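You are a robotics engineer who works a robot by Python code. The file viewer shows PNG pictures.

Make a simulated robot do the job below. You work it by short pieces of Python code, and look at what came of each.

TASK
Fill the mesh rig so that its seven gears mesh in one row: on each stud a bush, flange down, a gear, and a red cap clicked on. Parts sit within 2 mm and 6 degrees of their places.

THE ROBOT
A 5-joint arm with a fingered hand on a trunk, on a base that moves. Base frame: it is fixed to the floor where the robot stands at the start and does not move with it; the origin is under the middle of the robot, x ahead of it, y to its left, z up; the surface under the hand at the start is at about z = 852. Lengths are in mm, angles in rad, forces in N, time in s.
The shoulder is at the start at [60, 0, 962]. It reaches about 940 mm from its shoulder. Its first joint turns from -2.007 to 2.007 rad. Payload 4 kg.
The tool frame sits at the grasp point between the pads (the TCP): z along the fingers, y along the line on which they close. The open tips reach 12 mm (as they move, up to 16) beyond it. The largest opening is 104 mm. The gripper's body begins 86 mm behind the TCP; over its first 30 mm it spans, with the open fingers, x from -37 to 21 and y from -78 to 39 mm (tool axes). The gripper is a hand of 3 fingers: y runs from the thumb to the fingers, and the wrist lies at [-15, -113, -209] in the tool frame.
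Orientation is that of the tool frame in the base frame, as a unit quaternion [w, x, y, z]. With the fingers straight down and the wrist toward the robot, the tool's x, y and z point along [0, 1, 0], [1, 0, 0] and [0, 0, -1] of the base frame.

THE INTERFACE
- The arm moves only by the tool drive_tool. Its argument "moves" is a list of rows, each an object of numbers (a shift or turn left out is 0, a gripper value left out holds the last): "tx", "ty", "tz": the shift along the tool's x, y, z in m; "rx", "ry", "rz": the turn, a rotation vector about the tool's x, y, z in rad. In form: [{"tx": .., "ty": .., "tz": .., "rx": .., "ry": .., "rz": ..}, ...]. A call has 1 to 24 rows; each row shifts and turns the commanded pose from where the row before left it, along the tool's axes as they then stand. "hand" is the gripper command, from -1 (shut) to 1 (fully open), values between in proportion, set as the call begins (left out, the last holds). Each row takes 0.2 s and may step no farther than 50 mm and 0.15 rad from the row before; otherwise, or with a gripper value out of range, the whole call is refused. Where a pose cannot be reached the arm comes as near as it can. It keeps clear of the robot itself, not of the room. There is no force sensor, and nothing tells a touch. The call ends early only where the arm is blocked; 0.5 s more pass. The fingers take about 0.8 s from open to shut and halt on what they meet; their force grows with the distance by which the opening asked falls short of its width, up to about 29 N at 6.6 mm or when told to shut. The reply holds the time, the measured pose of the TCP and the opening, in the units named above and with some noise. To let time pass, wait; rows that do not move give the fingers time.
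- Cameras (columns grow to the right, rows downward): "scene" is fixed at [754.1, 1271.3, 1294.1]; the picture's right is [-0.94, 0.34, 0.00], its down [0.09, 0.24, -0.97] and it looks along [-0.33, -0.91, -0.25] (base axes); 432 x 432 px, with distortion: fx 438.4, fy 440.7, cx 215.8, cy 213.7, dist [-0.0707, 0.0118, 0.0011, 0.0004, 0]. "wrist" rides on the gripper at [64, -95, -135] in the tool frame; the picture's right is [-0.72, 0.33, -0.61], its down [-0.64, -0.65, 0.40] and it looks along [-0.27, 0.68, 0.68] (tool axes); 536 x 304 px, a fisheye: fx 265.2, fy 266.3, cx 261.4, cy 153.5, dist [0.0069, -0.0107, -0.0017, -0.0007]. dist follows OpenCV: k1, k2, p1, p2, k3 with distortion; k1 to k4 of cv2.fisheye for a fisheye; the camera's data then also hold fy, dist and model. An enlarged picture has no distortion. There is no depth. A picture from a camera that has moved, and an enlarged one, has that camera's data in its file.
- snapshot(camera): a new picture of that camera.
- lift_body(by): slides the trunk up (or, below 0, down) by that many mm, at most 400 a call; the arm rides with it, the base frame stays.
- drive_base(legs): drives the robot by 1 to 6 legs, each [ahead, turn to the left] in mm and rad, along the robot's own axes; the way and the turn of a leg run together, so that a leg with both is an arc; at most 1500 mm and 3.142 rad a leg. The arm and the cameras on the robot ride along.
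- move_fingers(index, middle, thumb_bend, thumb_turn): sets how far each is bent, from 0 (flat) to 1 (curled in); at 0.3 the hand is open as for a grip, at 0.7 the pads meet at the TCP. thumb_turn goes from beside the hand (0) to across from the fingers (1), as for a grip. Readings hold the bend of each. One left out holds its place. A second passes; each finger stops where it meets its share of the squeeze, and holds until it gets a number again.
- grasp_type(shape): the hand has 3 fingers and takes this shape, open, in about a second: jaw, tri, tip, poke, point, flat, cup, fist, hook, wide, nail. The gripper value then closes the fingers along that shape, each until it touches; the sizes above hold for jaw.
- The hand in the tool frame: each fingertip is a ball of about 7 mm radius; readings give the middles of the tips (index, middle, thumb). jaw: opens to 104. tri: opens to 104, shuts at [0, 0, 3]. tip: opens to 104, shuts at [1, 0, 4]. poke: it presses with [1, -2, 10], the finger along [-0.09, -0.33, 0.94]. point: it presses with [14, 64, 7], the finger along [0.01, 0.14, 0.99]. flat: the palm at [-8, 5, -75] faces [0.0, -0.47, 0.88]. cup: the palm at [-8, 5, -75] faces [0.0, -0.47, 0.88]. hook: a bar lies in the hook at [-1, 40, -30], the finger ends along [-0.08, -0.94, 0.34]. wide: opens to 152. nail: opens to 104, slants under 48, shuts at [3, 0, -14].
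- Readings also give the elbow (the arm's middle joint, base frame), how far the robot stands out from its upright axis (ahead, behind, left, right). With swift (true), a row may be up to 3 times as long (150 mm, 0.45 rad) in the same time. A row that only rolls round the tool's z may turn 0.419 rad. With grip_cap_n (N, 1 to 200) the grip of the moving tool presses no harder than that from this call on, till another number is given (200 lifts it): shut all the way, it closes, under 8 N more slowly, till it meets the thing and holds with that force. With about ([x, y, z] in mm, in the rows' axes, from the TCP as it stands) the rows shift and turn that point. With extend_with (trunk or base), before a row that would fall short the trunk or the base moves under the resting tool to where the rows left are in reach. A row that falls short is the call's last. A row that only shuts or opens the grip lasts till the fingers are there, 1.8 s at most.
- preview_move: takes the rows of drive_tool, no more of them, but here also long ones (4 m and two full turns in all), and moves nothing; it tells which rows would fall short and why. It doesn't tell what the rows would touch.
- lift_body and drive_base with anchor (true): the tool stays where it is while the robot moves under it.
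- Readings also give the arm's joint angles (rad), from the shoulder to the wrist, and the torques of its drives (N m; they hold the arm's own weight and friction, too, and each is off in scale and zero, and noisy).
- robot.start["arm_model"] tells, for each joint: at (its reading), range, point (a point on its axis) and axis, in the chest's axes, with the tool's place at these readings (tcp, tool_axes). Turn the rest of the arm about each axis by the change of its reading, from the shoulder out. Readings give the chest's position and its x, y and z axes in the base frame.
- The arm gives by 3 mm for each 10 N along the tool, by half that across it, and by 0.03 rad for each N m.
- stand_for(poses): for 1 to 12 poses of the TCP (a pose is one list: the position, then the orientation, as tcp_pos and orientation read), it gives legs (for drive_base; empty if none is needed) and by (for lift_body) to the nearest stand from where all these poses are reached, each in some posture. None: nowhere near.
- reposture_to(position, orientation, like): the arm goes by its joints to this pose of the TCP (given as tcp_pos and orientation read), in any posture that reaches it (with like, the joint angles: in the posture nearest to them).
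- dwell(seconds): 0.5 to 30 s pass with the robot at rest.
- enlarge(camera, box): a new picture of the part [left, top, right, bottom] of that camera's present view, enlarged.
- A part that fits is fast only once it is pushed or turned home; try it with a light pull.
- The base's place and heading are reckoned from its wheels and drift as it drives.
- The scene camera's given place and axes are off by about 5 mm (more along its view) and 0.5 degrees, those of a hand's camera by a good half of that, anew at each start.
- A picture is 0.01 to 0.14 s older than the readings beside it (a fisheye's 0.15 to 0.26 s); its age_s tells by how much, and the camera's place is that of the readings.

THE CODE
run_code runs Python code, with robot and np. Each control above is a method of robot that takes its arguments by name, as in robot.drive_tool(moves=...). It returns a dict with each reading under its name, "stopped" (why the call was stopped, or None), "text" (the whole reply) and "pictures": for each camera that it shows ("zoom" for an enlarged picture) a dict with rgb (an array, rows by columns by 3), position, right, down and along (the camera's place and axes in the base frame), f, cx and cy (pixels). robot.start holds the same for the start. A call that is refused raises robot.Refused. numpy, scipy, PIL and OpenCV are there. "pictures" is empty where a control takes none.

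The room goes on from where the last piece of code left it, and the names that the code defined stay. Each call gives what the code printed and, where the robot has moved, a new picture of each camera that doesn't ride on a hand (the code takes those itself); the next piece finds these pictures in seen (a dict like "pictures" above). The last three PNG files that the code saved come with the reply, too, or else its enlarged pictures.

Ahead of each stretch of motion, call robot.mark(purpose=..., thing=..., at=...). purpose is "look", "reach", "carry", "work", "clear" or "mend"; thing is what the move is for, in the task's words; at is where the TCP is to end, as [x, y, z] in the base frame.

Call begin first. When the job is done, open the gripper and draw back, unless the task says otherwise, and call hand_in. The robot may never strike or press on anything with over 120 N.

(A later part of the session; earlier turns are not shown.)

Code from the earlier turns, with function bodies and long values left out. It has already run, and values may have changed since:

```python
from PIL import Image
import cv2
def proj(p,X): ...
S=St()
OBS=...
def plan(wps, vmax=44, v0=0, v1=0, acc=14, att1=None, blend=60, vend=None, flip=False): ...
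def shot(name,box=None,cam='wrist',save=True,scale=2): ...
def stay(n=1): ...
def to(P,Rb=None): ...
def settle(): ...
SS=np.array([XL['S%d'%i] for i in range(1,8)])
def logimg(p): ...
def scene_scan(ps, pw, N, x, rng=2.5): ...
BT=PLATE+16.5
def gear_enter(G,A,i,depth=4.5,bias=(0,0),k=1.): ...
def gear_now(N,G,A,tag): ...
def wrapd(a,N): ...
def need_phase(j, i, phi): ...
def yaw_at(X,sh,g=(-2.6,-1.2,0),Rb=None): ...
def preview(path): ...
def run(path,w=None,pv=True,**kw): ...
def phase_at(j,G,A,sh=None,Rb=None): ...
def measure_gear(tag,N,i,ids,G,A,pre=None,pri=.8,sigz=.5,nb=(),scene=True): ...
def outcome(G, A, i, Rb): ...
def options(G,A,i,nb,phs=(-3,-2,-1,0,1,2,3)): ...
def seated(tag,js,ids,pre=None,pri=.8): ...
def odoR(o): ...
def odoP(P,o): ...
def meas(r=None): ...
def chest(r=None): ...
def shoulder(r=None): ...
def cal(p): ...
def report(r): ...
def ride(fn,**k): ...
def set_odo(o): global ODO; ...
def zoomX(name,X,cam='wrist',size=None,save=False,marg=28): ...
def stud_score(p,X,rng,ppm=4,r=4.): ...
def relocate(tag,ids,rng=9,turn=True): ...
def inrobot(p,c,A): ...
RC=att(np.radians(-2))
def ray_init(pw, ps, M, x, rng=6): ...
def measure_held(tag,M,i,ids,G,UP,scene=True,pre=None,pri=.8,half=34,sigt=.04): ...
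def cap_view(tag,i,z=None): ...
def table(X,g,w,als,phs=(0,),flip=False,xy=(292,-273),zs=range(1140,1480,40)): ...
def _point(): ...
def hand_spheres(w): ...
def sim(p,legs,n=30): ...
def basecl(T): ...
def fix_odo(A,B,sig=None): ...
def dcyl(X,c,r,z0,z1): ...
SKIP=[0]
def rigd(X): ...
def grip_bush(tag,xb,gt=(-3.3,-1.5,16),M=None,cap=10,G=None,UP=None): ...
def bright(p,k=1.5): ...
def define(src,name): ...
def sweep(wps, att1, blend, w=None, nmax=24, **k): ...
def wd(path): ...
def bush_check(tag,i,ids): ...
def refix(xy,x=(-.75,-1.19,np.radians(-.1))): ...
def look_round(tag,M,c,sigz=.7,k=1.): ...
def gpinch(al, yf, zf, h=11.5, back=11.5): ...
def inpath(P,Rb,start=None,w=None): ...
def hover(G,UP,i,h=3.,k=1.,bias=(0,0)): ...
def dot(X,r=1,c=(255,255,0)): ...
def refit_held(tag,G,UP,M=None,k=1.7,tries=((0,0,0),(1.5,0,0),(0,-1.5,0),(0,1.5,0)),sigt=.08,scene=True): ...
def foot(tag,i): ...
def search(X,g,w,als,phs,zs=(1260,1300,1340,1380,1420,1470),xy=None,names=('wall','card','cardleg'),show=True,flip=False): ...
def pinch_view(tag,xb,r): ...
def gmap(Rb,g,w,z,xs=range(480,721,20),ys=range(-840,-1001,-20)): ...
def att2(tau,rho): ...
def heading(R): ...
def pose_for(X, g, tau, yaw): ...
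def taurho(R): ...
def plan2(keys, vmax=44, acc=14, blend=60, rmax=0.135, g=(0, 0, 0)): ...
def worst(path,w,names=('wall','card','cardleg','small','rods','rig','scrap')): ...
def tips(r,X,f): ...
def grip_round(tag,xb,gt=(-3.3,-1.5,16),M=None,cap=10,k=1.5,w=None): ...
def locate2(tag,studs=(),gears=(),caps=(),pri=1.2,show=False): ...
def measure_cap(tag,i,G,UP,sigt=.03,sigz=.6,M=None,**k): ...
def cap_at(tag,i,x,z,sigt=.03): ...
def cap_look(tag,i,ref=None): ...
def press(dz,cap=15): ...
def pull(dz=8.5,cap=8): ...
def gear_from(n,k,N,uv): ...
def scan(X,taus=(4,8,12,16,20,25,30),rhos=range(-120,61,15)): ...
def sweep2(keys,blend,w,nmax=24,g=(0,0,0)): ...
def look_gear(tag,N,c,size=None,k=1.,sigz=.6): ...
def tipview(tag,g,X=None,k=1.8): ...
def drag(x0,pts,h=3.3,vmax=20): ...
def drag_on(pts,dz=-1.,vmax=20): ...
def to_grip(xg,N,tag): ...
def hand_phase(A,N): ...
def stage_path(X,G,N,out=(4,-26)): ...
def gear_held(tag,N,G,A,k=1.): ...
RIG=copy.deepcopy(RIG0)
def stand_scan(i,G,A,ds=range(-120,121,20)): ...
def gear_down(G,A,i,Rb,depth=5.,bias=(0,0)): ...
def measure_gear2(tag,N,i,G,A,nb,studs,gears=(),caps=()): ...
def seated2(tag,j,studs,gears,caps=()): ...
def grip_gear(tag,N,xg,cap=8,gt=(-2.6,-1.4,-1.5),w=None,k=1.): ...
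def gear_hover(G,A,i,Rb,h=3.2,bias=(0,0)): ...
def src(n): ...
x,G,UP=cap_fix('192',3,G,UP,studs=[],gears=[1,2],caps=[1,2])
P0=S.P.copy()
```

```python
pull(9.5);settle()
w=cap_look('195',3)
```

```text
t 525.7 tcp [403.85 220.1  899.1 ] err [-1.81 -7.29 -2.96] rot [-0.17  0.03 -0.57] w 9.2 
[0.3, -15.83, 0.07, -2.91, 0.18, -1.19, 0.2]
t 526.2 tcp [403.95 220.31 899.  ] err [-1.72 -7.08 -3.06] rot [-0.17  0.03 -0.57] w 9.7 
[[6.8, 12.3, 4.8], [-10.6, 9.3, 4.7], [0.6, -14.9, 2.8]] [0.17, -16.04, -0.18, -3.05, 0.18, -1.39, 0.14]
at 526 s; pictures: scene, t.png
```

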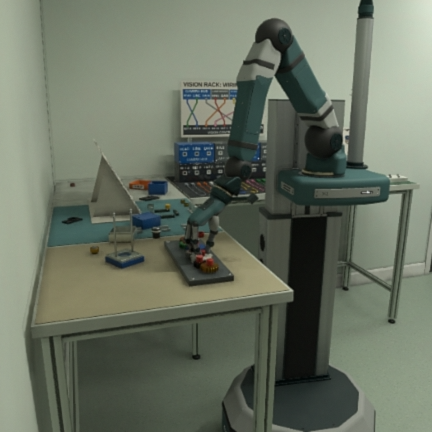

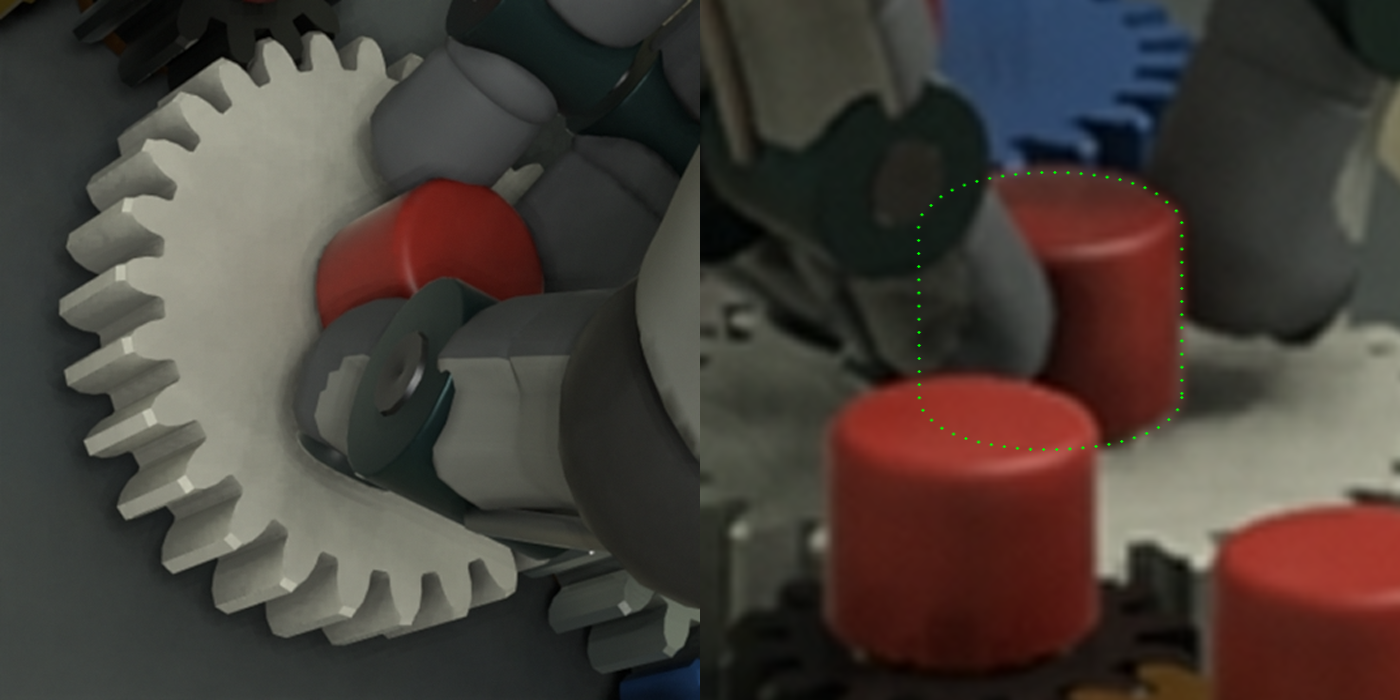

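```python
robot.mark(purpose='clear',thing='red cap',at=[408.,160.,1040.])
run(stay(1),w=34);RIG[3].add('c');SKIP[0]=0
path=plan([S.P+[0,0,70],[410,165,1042]],att1=RC,blend=45,vmax=44,acc=14);print(len(path),wd(path),worst(path[2:],104,tuple(OBS)))
run(path,w=70);settle()
p=shot('w196',save=False);c=cal(p);uv=proj(c,np.array([[*s[:2],885.] for s in SS]));print(uv.round())
l,t=uv.min(0)-38;r_,b=uv.max(0)+38;pz=shot('w196b',[max(0,l),max(0,t),min(536,r_),min(304,b)],save=False)
Image.fromarray(cv2.resize(bright(pz,1.2)['rgb'],None,fx=1200/pz['rgb'].shape[1],fy=1200/pz['rgb'].shape[1],interpolation=cv2.INTER_CUBIC)).save('t.png')
s=zoomX('s196',[410,175,885],'scene',size=76)
im=cv2.resize(s['rgb'],(1000,1000),interpolation=cv2.INTER_CUBIC).copy();q=cal(s);k=1000/s['rgb'].shape[1]
for S_ in SS:
    a=np.linspace(0,2*np.pi,36,endpoint=False)
    for u_ in proj(q,np.c_[S_[0]+8.4*np.cos(a),S_[1]+8.4*np.sin(a),0*a+BT+13.9]): cv2.circle(im,(int((u_[0]+.5)*k),int((u_[1]+.5)*k)),1,(0,255,0),-1)
Image.fromarray(im).save('t2.png')
```

```text
t 527.3 tcp [405.58 222.46 900.3 ] err [-0.08 -4.93 -1.76] rot [-0.16  0.03 -0.64] w 32.4 
7 308 {'rig': 63}
t 529.1 tcp [ 409.21  159.14 1040.4 ] err [-0.79 -5.86 -1.6 ] rot [-0.43 -0.04  0.01] w 71.4 
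t 529.6 tcp [ 409.32  158.74 1040.1 ] err [-0.68 -6.26 -1.9 ] rot [-0.5  -0.13  0.01] w 71.4 
[[ 86. 165.]
 [114. 174.]
 [129. 208.]
 [163. 222.]
 [177. 256.]
 [210. 264.]
 [227. 291.]]
at 530 s; pictures: scene, t.png, t2.png
```

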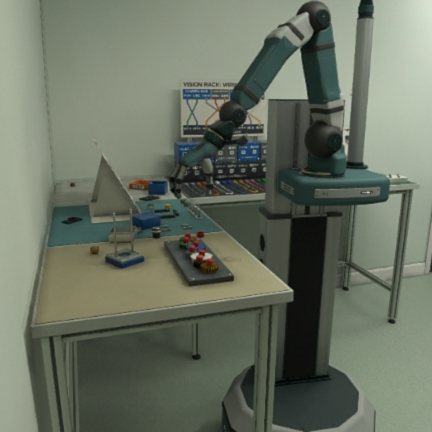

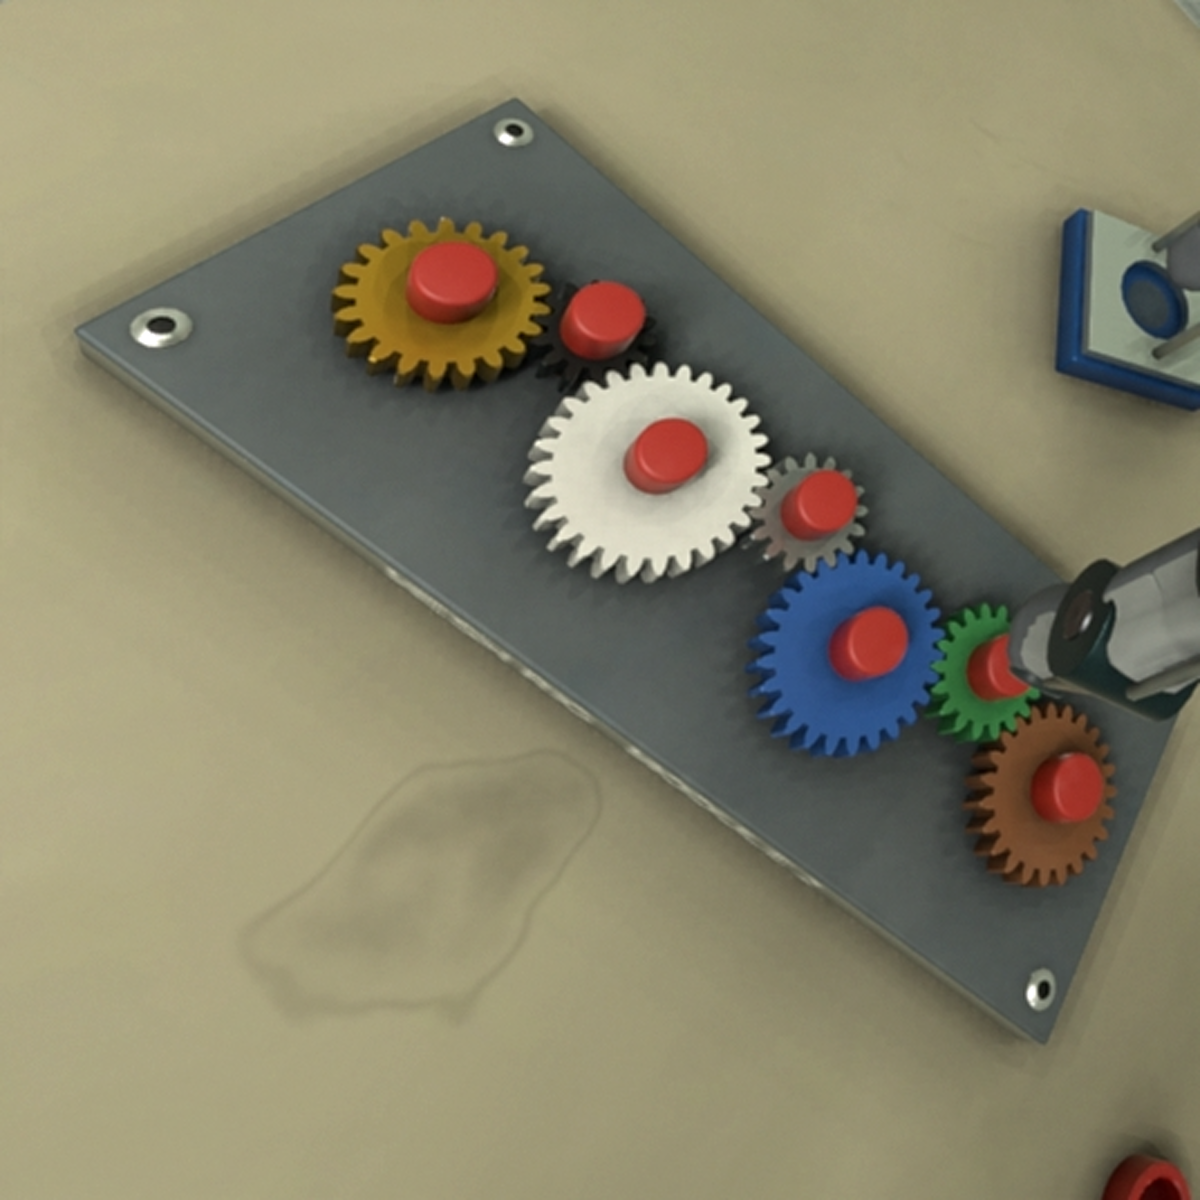

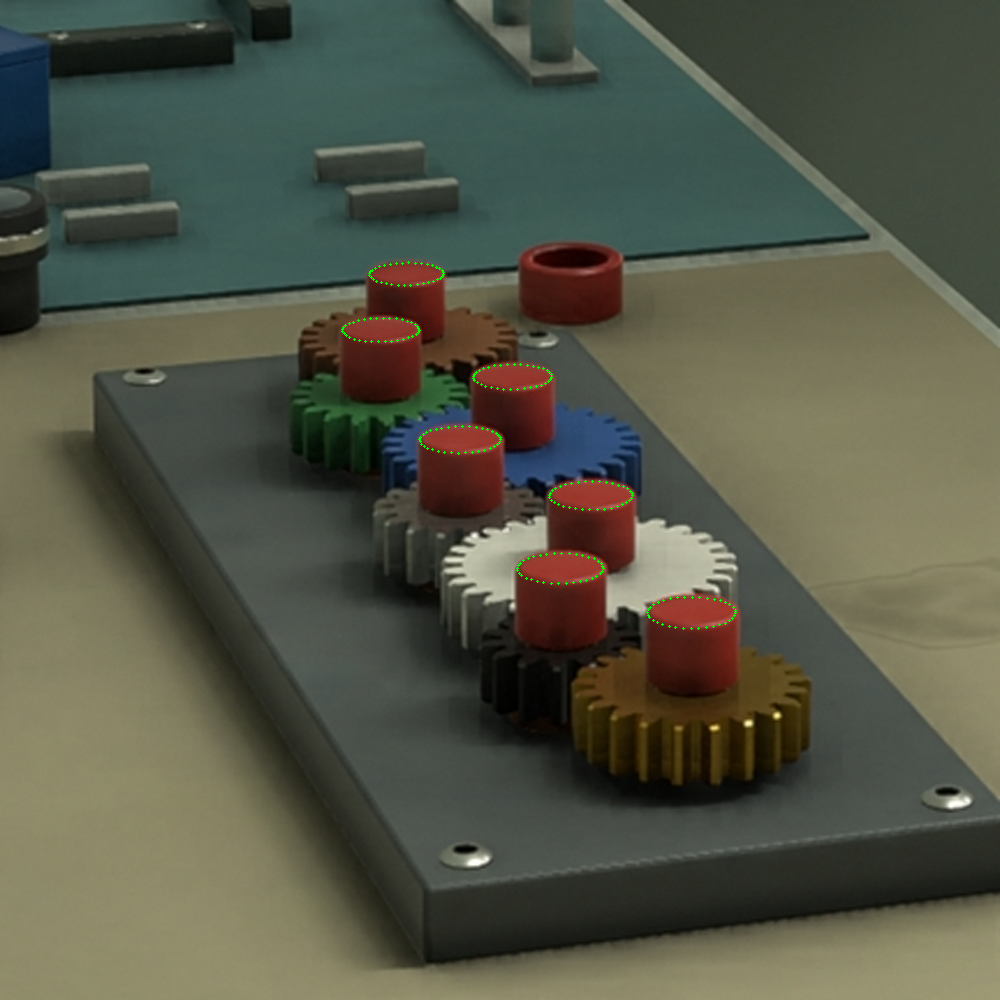

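```python
a=robot.start['pictures']['scene']['rgb'];b=shot('s197',None,'scene',save=False)['rgb']
f=lambda im:cv2.resize(im[135:325,30:310],None,fx=4.5,fy=4.5,interpolation=cv2.INTER_CUBIC)
Image.fromarray(np.vstack([f(a),f(b)])).save('t.png')
print(S.r['width'],S.r['tcp_pos'])
```

```text
71.4 [435.4, 147.8, 1040.1]
at 530 s; pictures: t.png
```

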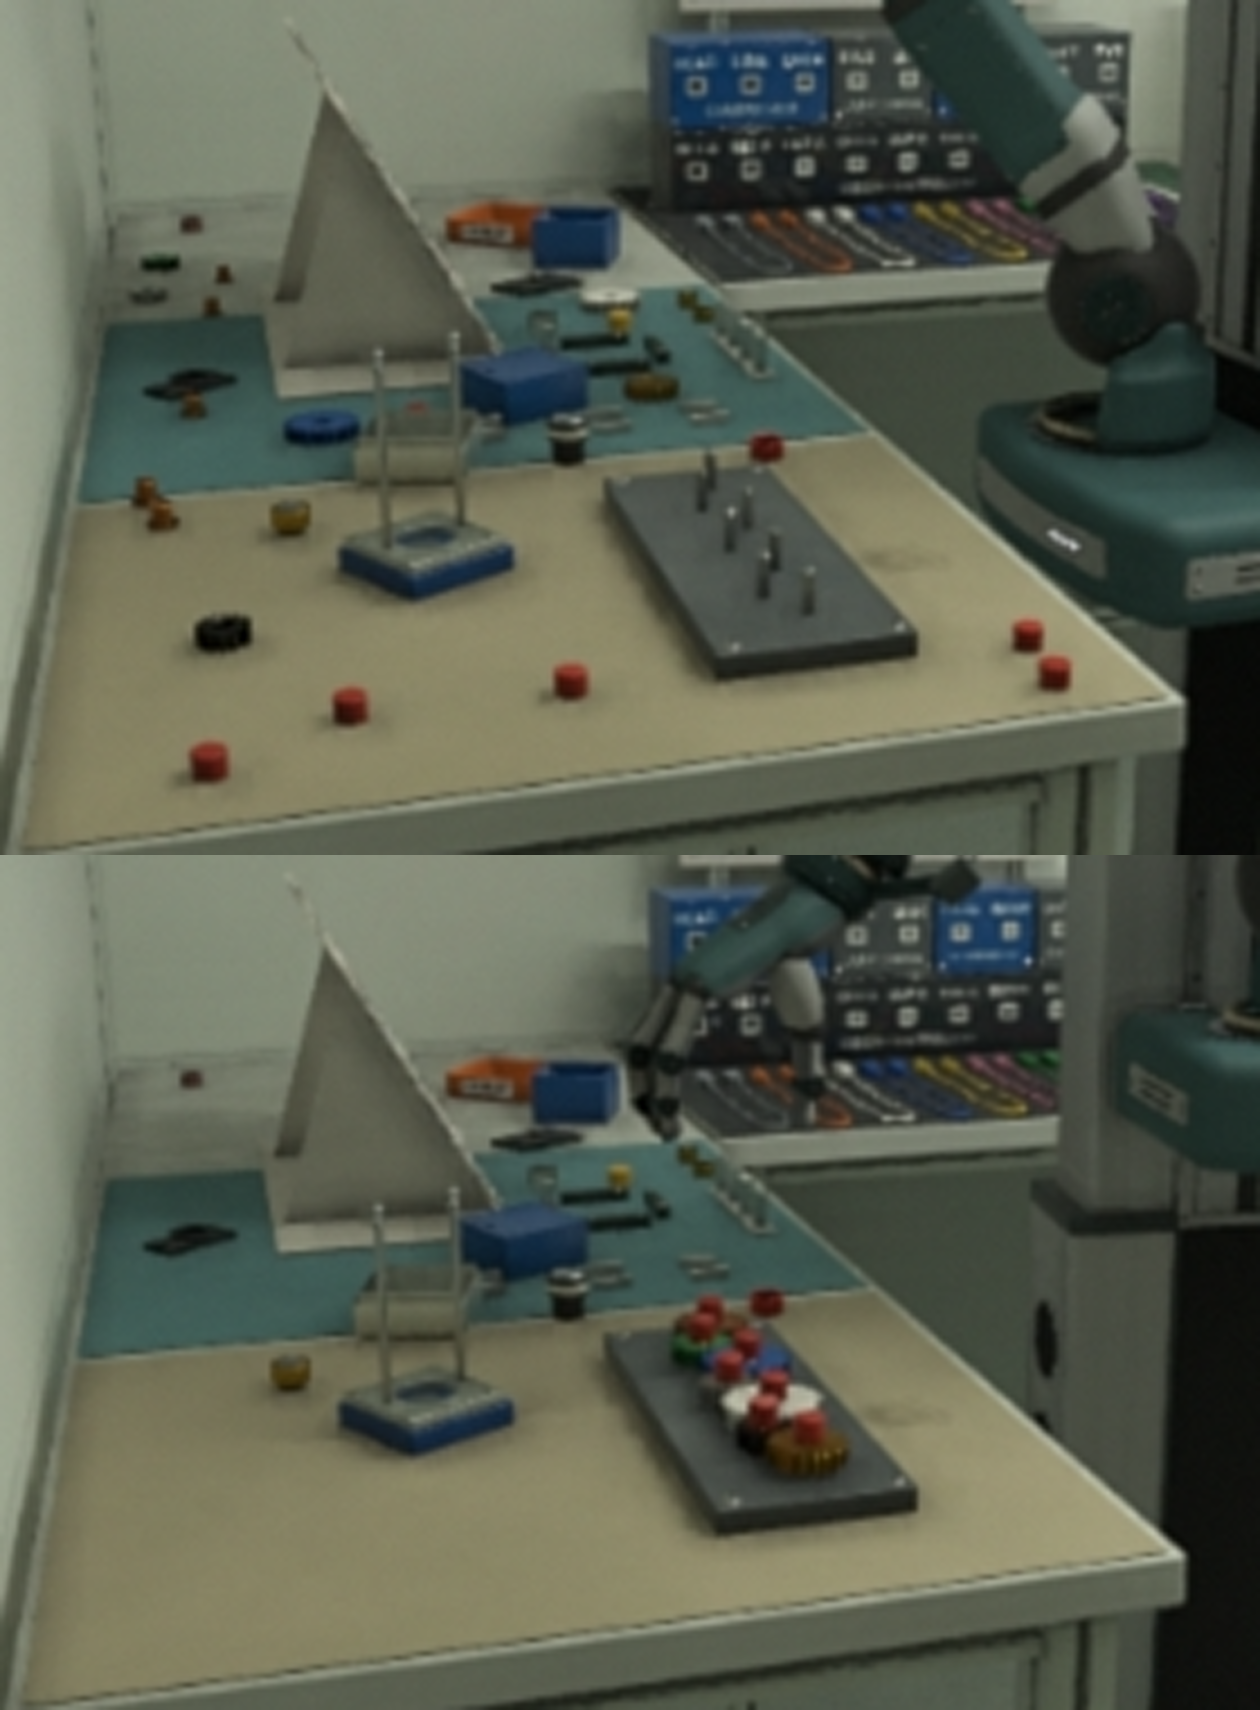

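Request:
hand_in()

```text
Handed in.
```

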